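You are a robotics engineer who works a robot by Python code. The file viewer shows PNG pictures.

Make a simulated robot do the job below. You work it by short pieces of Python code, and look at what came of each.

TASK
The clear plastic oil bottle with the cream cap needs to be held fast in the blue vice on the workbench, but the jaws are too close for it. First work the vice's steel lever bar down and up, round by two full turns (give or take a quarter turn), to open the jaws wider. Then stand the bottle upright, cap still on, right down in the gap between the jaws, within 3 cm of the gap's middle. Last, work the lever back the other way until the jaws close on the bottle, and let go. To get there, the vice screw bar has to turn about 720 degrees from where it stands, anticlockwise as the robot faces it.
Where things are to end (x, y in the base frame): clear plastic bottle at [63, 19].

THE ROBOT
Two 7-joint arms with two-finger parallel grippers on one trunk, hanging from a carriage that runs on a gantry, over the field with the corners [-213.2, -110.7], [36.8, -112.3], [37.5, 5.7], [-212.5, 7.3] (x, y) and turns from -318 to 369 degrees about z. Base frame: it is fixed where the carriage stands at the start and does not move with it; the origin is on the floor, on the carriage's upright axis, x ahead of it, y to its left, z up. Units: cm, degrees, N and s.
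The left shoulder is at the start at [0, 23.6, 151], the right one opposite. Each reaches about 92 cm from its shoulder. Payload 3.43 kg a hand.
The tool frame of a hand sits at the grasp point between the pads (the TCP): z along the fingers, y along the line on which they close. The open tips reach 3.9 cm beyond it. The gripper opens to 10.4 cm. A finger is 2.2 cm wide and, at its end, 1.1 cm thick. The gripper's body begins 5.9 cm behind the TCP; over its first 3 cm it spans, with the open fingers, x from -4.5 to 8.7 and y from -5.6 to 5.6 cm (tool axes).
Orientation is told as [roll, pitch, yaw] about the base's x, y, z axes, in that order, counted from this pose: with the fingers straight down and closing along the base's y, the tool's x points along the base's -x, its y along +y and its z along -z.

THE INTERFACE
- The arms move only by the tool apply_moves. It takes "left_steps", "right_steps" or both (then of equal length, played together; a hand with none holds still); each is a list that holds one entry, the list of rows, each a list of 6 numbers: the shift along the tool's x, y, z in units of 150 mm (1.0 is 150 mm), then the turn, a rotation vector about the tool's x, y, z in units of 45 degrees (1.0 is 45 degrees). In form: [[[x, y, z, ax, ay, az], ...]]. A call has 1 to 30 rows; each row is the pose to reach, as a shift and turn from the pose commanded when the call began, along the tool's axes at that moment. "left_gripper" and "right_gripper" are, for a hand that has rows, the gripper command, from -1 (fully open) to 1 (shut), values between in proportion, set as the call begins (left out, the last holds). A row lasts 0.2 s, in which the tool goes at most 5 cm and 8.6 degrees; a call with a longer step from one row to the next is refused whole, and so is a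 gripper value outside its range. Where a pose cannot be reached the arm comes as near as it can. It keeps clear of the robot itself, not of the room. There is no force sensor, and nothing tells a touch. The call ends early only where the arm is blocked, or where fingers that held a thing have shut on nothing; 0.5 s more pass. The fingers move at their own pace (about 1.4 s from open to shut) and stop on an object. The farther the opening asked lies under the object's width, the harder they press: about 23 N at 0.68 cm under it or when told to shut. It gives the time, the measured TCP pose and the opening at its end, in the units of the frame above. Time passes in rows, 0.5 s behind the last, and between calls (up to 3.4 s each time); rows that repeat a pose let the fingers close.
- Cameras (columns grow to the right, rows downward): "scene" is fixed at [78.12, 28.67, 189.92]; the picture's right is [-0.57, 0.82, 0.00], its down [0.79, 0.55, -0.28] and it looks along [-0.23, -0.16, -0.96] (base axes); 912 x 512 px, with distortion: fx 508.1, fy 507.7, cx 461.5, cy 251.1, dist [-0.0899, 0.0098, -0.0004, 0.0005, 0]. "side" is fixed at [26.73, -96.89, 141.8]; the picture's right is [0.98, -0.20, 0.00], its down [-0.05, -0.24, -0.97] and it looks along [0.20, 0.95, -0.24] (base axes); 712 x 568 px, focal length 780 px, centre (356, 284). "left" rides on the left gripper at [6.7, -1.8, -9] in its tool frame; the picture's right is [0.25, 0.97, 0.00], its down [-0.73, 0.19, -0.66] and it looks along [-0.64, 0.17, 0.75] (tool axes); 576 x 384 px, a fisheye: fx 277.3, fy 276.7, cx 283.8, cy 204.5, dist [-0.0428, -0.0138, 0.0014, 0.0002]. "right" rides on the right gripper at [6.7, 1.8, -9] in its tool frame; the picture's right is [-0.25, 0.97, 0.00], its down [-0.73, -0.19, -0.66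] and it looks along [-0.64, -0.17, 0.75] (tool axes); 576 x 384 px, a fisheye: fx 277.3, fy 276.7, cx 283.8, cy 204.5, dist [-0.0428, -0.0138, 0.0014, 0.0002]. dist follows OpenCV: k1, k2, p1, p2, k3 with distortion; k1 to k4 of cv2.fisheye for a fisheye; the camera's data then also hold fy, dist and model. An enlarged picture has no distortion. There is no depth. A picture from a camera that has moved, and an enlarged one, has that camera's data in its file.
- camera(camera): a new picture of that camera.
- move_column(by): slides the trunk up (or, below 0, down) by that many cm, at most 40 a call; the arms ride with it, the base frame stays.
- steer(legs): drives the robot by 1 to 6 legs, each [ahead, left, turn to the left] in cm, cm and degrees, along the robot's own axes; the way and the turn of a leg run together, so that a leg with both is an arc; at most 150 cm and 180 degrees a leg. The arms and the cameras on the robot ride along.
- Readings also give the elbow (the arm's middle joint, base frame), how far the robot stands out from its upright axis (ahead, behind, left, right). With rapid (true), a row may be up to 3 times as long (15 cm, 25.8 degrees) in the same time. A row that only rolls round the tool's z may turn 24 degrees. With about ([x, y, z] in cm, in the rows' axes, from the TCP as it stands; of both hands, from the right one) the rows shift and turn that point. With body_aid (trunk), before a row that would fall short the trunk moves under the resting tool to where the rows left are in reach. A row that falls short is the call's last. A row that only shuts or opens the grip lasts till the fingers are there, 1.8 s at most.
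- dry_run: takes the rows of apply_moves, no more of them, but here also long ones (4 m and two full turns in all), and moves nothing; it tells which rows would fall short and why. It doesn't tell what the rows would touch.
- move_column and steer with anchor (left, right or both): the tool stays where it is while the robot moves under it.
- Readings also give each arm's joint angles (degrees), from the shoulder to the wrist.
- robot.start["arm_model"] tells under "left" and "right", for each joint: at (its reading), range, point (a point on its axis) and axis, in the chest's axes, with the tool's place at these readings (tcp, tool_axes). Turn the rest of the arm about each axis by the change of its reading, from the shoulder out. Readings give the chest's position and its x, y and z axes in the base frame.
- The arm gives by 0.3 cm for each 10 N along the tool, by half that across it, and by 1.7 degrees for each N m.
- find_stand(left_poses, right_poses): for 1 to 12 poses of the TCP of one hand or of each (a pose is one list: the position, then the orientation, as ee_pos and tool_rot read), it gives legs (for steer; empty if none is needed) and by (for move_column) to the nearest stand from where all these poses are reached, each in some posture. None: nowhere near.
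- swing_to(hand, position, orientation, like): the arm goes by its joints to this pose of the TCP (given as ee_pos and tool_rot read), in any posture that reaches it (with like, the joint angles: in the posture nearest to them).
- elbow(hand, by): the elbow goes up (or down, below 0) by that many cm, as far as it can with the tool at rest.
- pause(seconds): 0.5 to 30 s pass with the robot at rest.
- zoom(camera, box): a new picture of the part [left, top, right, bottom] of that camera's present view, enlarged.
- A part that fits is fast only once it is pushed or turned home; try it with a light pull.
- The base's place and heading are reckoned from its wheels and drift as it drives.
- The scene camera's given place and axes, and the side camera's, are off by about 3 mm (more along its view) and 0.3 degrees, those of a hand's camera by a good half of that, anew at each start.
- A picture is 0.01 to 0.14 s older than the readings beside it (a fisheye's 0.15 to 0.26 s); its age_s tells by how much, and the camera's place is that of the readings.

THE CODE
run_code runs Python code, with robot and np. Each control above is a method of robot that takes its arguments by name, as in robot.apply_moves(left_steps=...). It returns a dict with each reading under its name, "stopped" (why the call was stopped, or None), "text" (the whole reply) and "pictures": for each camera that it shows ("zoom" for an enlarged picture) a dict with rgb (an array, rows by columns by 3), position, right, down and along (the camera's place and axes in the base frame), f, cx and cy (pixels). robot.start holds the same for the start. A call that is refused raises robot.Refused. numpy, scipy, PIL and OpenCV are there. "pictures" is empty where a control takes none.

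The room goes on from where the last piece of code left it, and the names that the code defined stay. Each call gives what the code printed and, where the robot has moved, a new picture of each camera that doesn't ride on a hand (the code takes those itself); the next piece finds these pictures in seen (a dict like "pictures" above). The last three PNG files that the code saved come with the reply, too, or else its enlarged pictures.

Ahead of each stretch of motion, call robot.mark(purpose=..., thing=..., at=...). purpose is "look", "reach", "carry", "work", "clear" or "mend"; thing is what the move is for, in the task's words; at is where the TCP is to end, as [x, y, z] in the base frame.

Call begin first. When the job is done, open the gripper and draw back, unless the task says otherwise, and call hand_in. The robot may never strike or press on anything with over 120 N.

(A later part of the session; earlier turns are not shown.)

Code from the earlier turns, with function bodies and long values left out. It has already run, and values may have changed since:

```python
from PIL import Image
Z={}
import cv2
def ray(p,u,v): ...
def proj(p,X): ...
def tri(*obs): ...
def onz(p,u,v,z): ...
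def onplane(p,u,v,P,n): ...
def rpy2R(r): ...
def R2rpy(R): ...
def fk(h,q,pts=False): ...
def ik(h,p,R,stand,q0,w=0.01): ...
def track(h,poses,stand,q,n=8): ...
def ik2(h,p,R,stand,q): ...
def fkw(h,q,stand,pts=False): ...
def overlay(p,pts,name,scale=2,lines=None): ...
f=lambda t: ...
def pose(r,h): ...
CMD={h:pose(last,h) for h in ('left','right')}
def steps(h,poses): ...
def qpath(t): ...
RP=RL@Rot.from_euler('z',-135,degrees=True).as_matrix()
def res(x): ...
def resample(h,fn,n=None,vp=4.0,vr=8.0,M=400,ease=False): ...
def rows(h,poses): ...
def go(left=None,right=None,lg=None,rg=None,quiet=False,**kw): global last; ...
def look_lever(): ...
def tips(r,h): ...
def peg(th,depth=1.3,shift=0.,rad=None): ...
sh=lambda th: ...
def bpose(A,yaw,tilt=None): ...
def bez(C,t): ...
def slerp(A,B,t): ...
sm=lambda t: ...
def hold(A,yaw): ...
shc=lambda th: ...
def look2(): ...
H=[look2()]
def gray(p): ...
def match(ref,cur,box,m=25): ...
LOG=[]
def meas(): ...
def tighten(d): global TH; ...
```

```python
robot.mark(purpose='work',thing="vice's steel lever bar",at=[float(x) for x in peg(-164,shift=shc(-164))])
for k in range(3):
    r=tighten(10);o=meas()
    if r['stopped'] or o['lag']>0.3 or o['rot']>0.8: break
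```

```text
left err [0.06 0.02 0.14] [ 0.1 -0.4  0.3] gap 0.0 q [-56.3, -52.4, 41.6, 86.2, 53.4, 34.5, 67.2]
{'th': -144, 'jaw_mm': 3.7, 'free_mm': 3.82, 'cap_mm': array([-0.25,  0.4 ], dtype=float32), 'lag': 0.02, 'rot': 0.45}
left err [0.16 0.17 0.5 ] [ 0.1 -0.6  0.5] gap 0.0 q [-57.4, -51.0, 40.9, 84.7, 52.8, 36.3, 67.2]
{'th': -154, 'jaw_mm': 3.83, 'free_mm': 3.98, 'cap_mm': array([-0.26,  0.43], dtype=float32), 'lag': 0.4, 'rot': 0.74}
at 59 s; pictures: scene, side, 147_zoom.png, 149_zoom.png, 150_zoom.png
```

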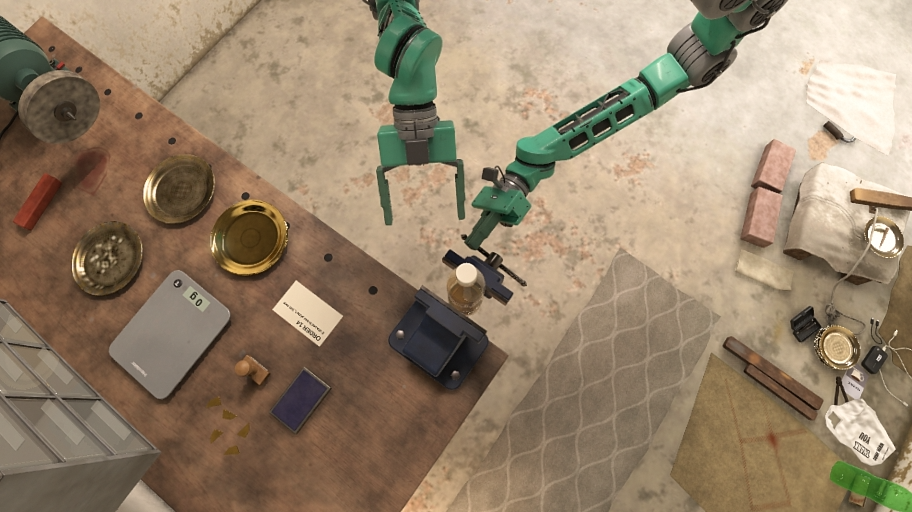

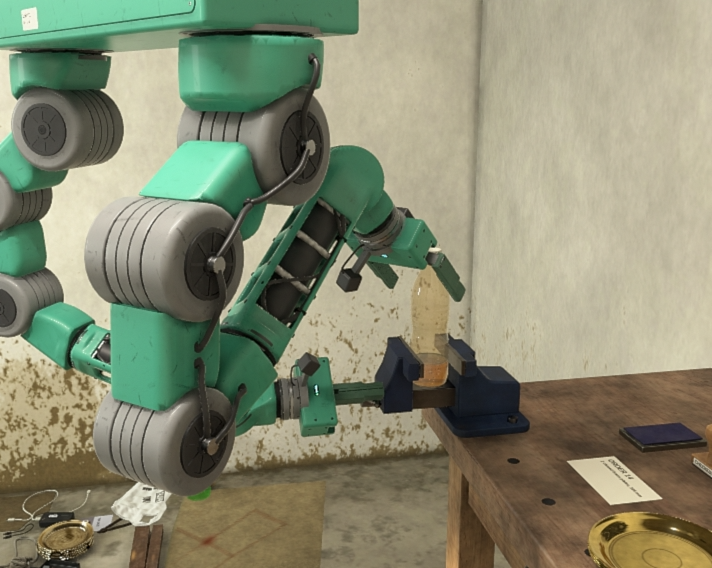

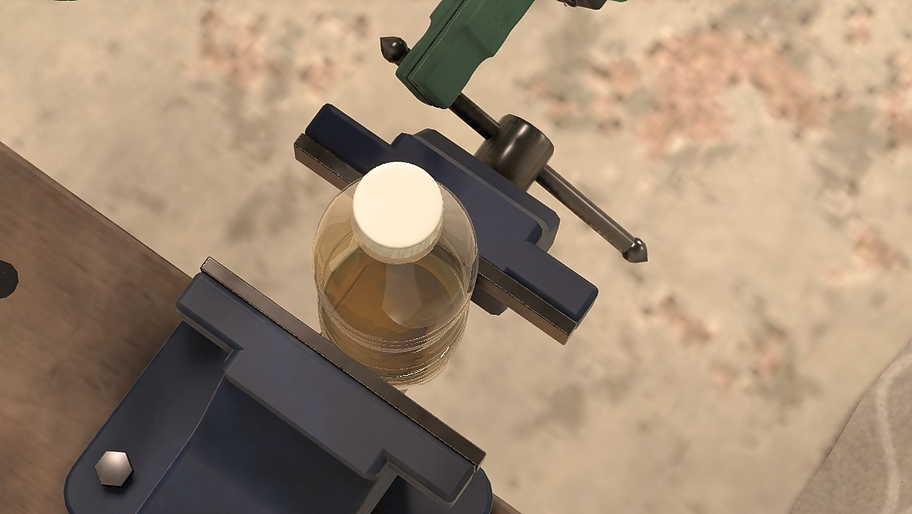

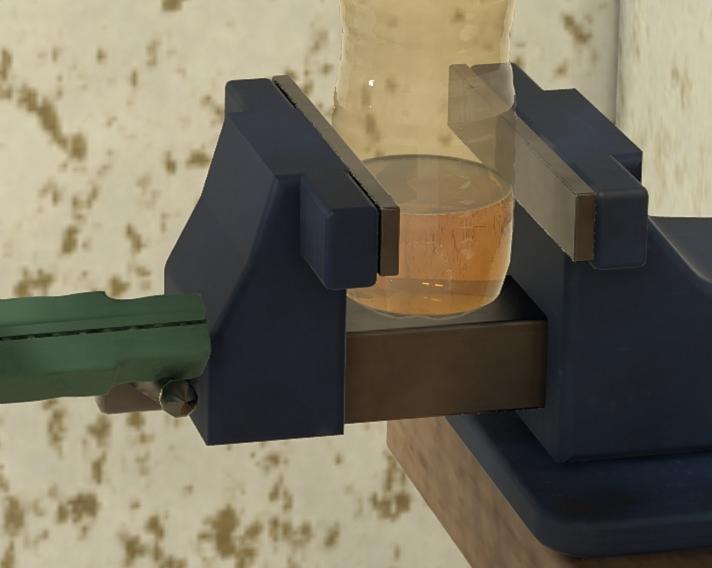

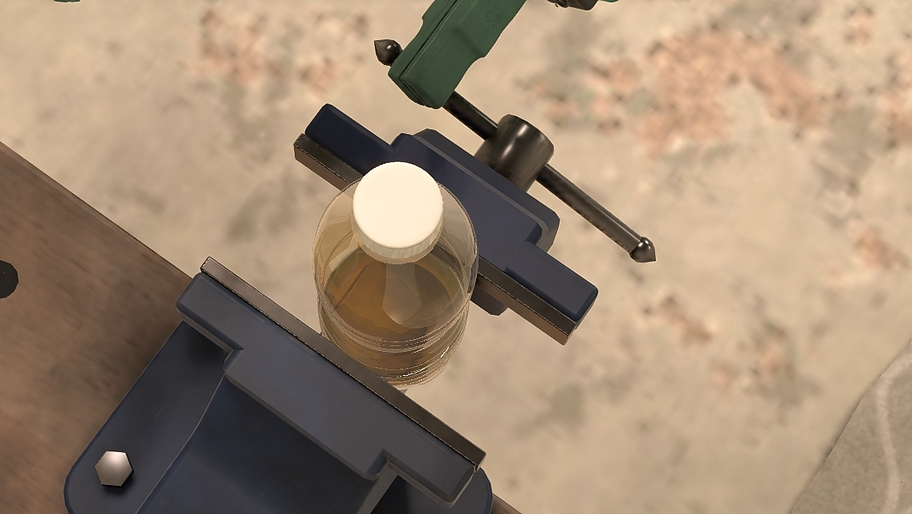

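```python
p0=CMD['left'][0]
P1=[(p0+[0,0.3,0.9],RP),(p0+[-1.2,0.6,1.5],RP),(p0+[-3.8,1.0,1.6],RP)]
P2=[(p0+d,RP) for d in ([-5.3,1.3,1.5],[-7.3,1.8,1.3],[-9.3,2.3,1.1],[-11,2.8,0.9],[-12,3,0.8])]
t_=robot.dry_run(left_steps=rows('left',P1+P2))['text'];print(t_)
if 'every row' in t_:
    robot.mark(purpose='clear',thing="vice's steel lever bar",at=[float(x) for x in P2[-1][0]])
    r=go(left=P1,quiet=True)
    if not r['stopped']:
        meas()
        r=go(left=P2,lg=-1)
    meas()
    H.append(look2())
    Z['dF']=robot.zoom(camera='side',box=[330,235,560,430])['pictures']['zoom'];Image.fromarray(Z['dF']['rgb']).save('a.png')
```

```text
every row is in reach
left err [-0.06 -0.05  0.32] [-0.  -0.1  0.1] gap 0.0 q [-60.2, -58.4, 39.2, 94.0, 55.3, 38.6, 64.0]
{'th': -154, 'jaw_mm': 3.73, 'free_mm': 3.98, 'cap_mm': array([-0.25,  0.41], dtype=float32), 'lag': 0.14, 'rot': 0.1}
left err [ 0.13 -0.12  0.19] [-0.  -0.1 -0. ] gap 10.36 q [-71.5, -67.4, 31.1, 103.6, 51.8, 53.5, 63.5]
time: 61.7
left_ee_pos: [39.72, 16.24, 96.31]
left_tool_rot: [-90.1, 45.0, 89.4]
left_finger_gap: 10.36
left_joint angles: [-71.5, -67.4, 31.1, 103.6, 51.8, 53.5, 63.5]
left_elbow: [-6.78, 38.49, 114.22]
right_ee_pos: [56.56, 6.05, 116.01]
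right_tool_rot: [0.2, -46.8, 39.9]
right_finger_gap: 10.41
right_joint angles: [-16.9, -56.6, 39.5, 145.5, 145.0, 98.3, 155.5]
right_elbow: [22.64, -27.4, 110.16]
left joints allow a turn about the tool's z of: [230.0, -110.0]
trunk travel left (down, up): [-37.3, 26.7]
robot x, y, heading: [20.96, 4.07, 30.0]
stands out: [36.4, 22.1, 51.6, 34.6]
chest position: [21.13, 3.88, 135.57]
chest axes: [[0.8664, 0.4993, 0.0], [-0.4993, 0.8664, 0.0001], [0.0001, -0.0001, 1.0]]
{'th': -154, 'jaw_mm': 3.74, 'free_mm': 3.98, 'cap_mm': array([-0.25,  0.41], dtype=float32), 'lag': -0.01, 'rot': 0.08}
at 62 s; pictures: scene, side, b.png, c.png, a.png
```

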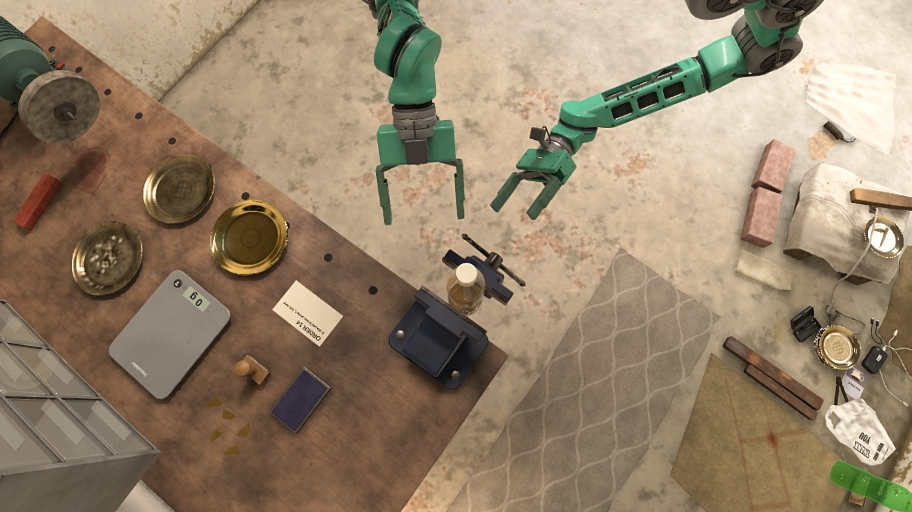

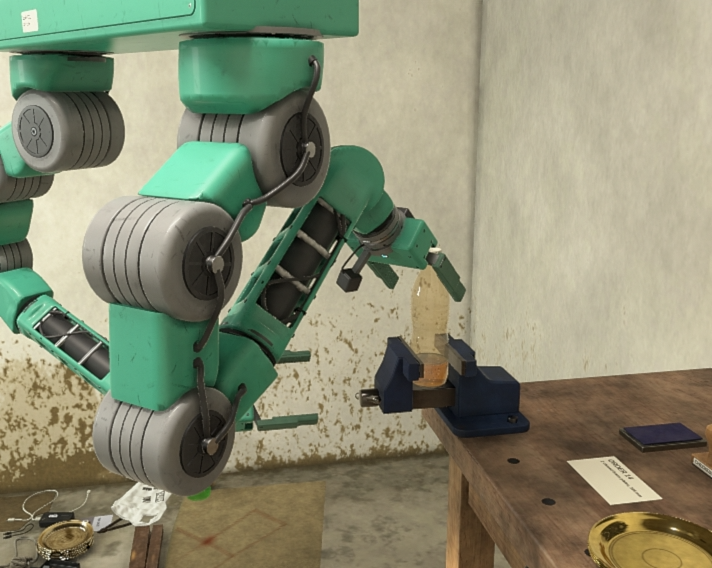

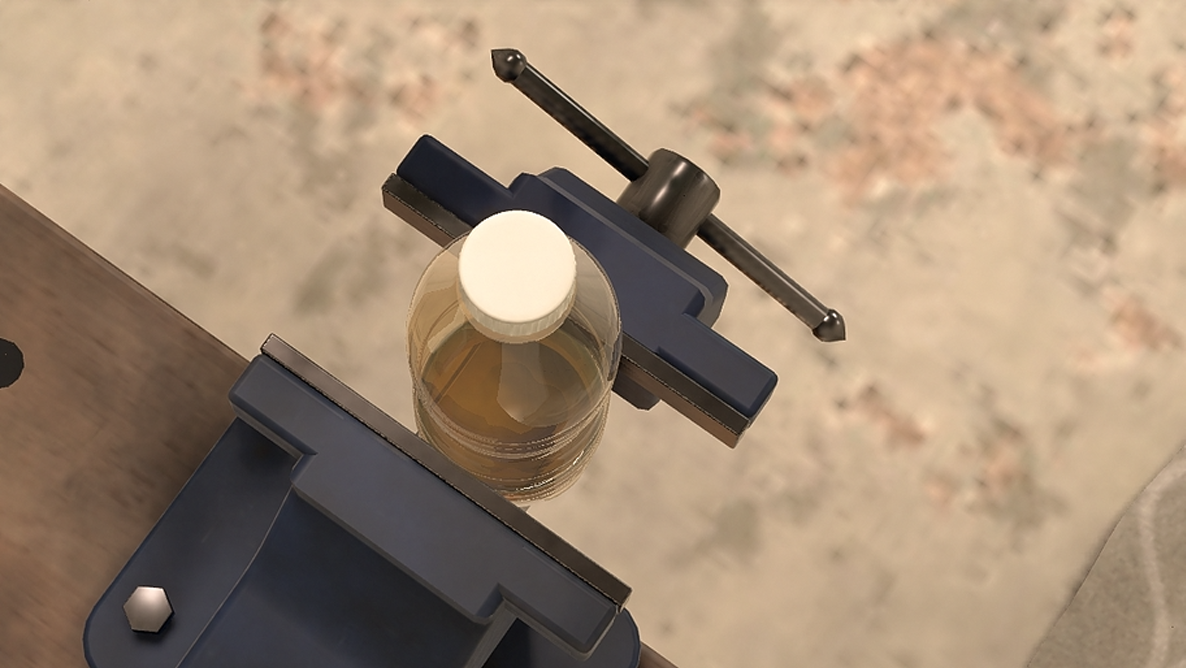

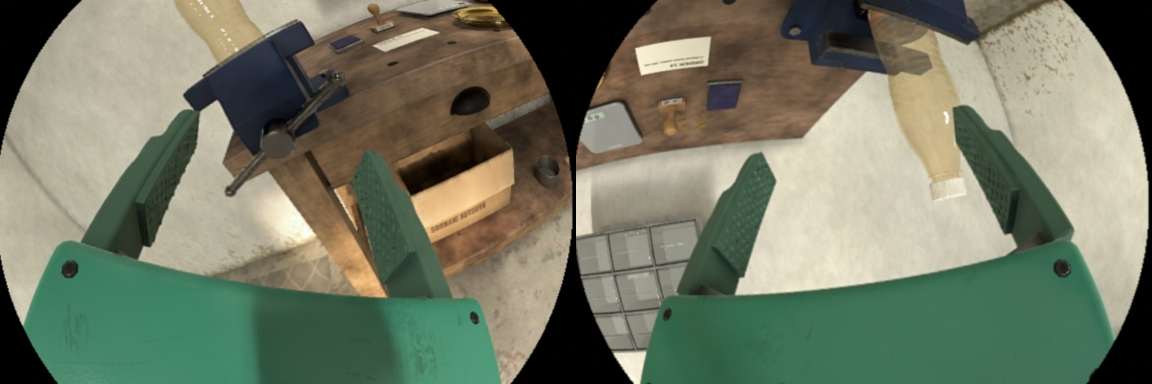

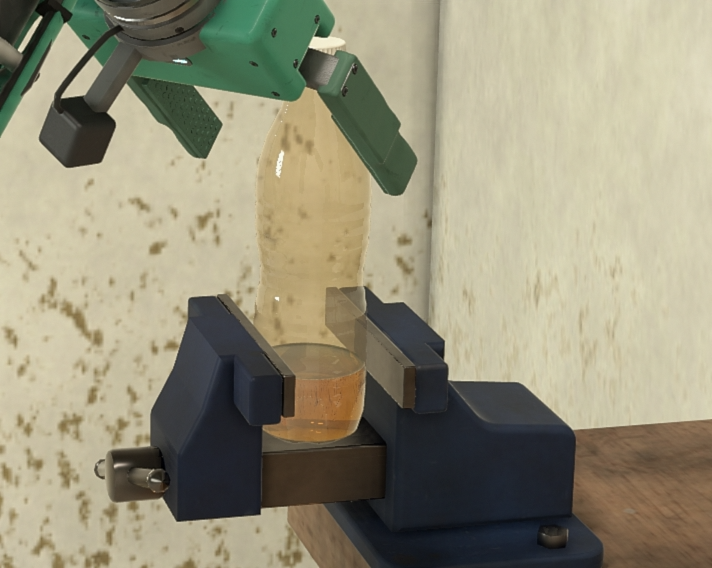

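```python
last=robot.pause(seconds=3);meas()
b=LOG[-1][2];a=LOG[-1][1]
print('lever end drift px',match(gray(LOG[-3][2]),gray(b),(615,228,660,270),m=12))
print('cap',onz(b,517/1.3,266/1.3,117.2))
n=np.array([63,18.8,0])-a['position'];n[2]=0;n/=np.linalg.norm(n)
print('oil ring centre',onplane(a,423,184,[63,18.8,98],n).round(2))
d=np.abs(cv2.GaussianBlur(seen['scene']['rgb'].astype(np.float32),(0,0),1.5)-cv2.GaussianBlur(robot.start['pictures']['scene']['rgb'].astype(np.float32),(0,0),1.5)).max(2)
Image.fromarray(np.clip(d*4,0,255).astype(np.uint8)).save('diff.png')
```

```text
{'th': -154, 'jaw_mm': 3.74, 'free_mm': 3.98, 'cap_mm': array([-0.25,  0.41], dtype=float32), 'lag': -0.02, 'rot': 0.08}
lever end drift px [-0.00470433  0.00247516]
cap [ 62.9   18.96 117.2 ]
oil ring centre [63.09 18.77 98.97]
at 65 s; pictures: scene, side, diff.png
```

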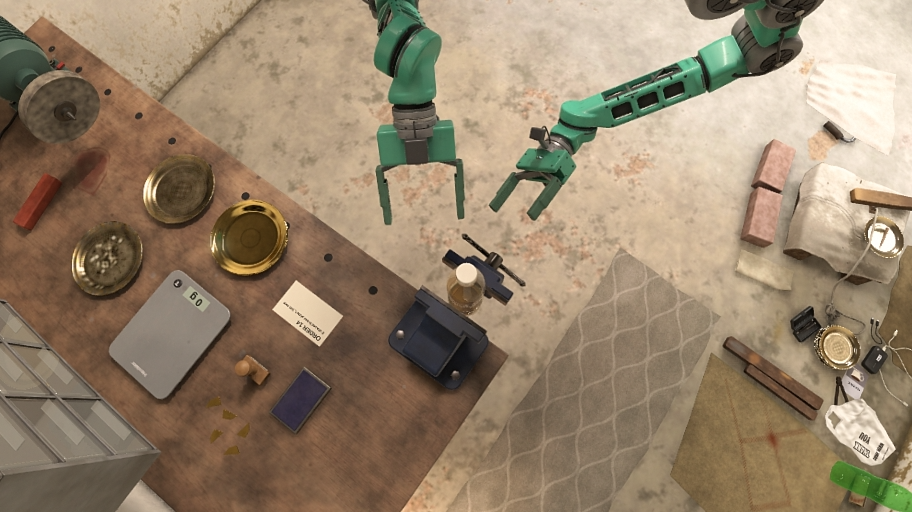

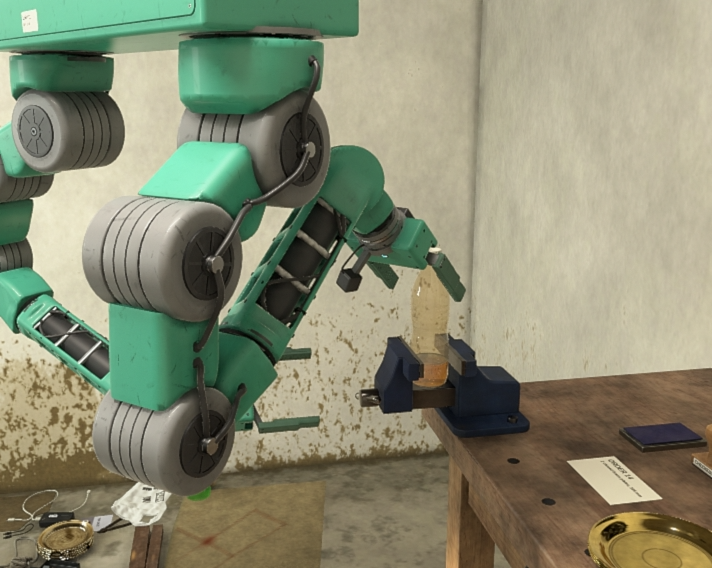

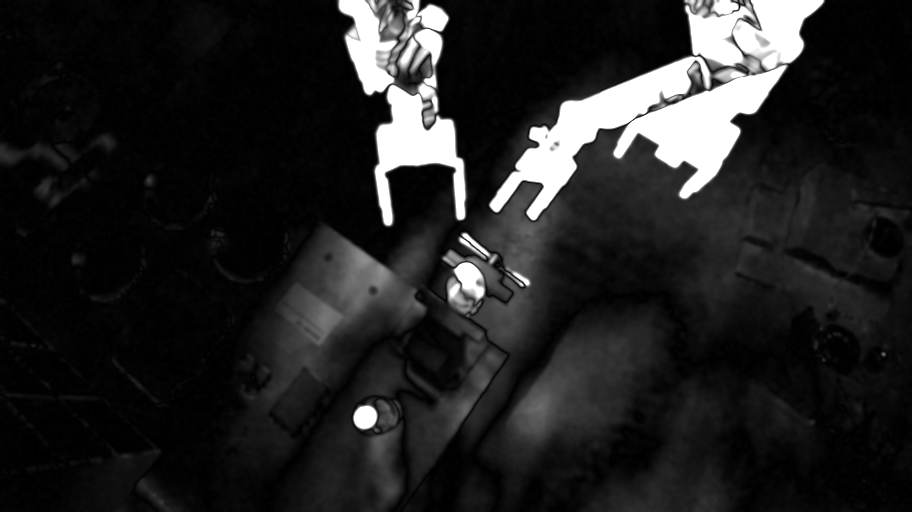

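Request:
hand_in()

```text
Handed in.
```

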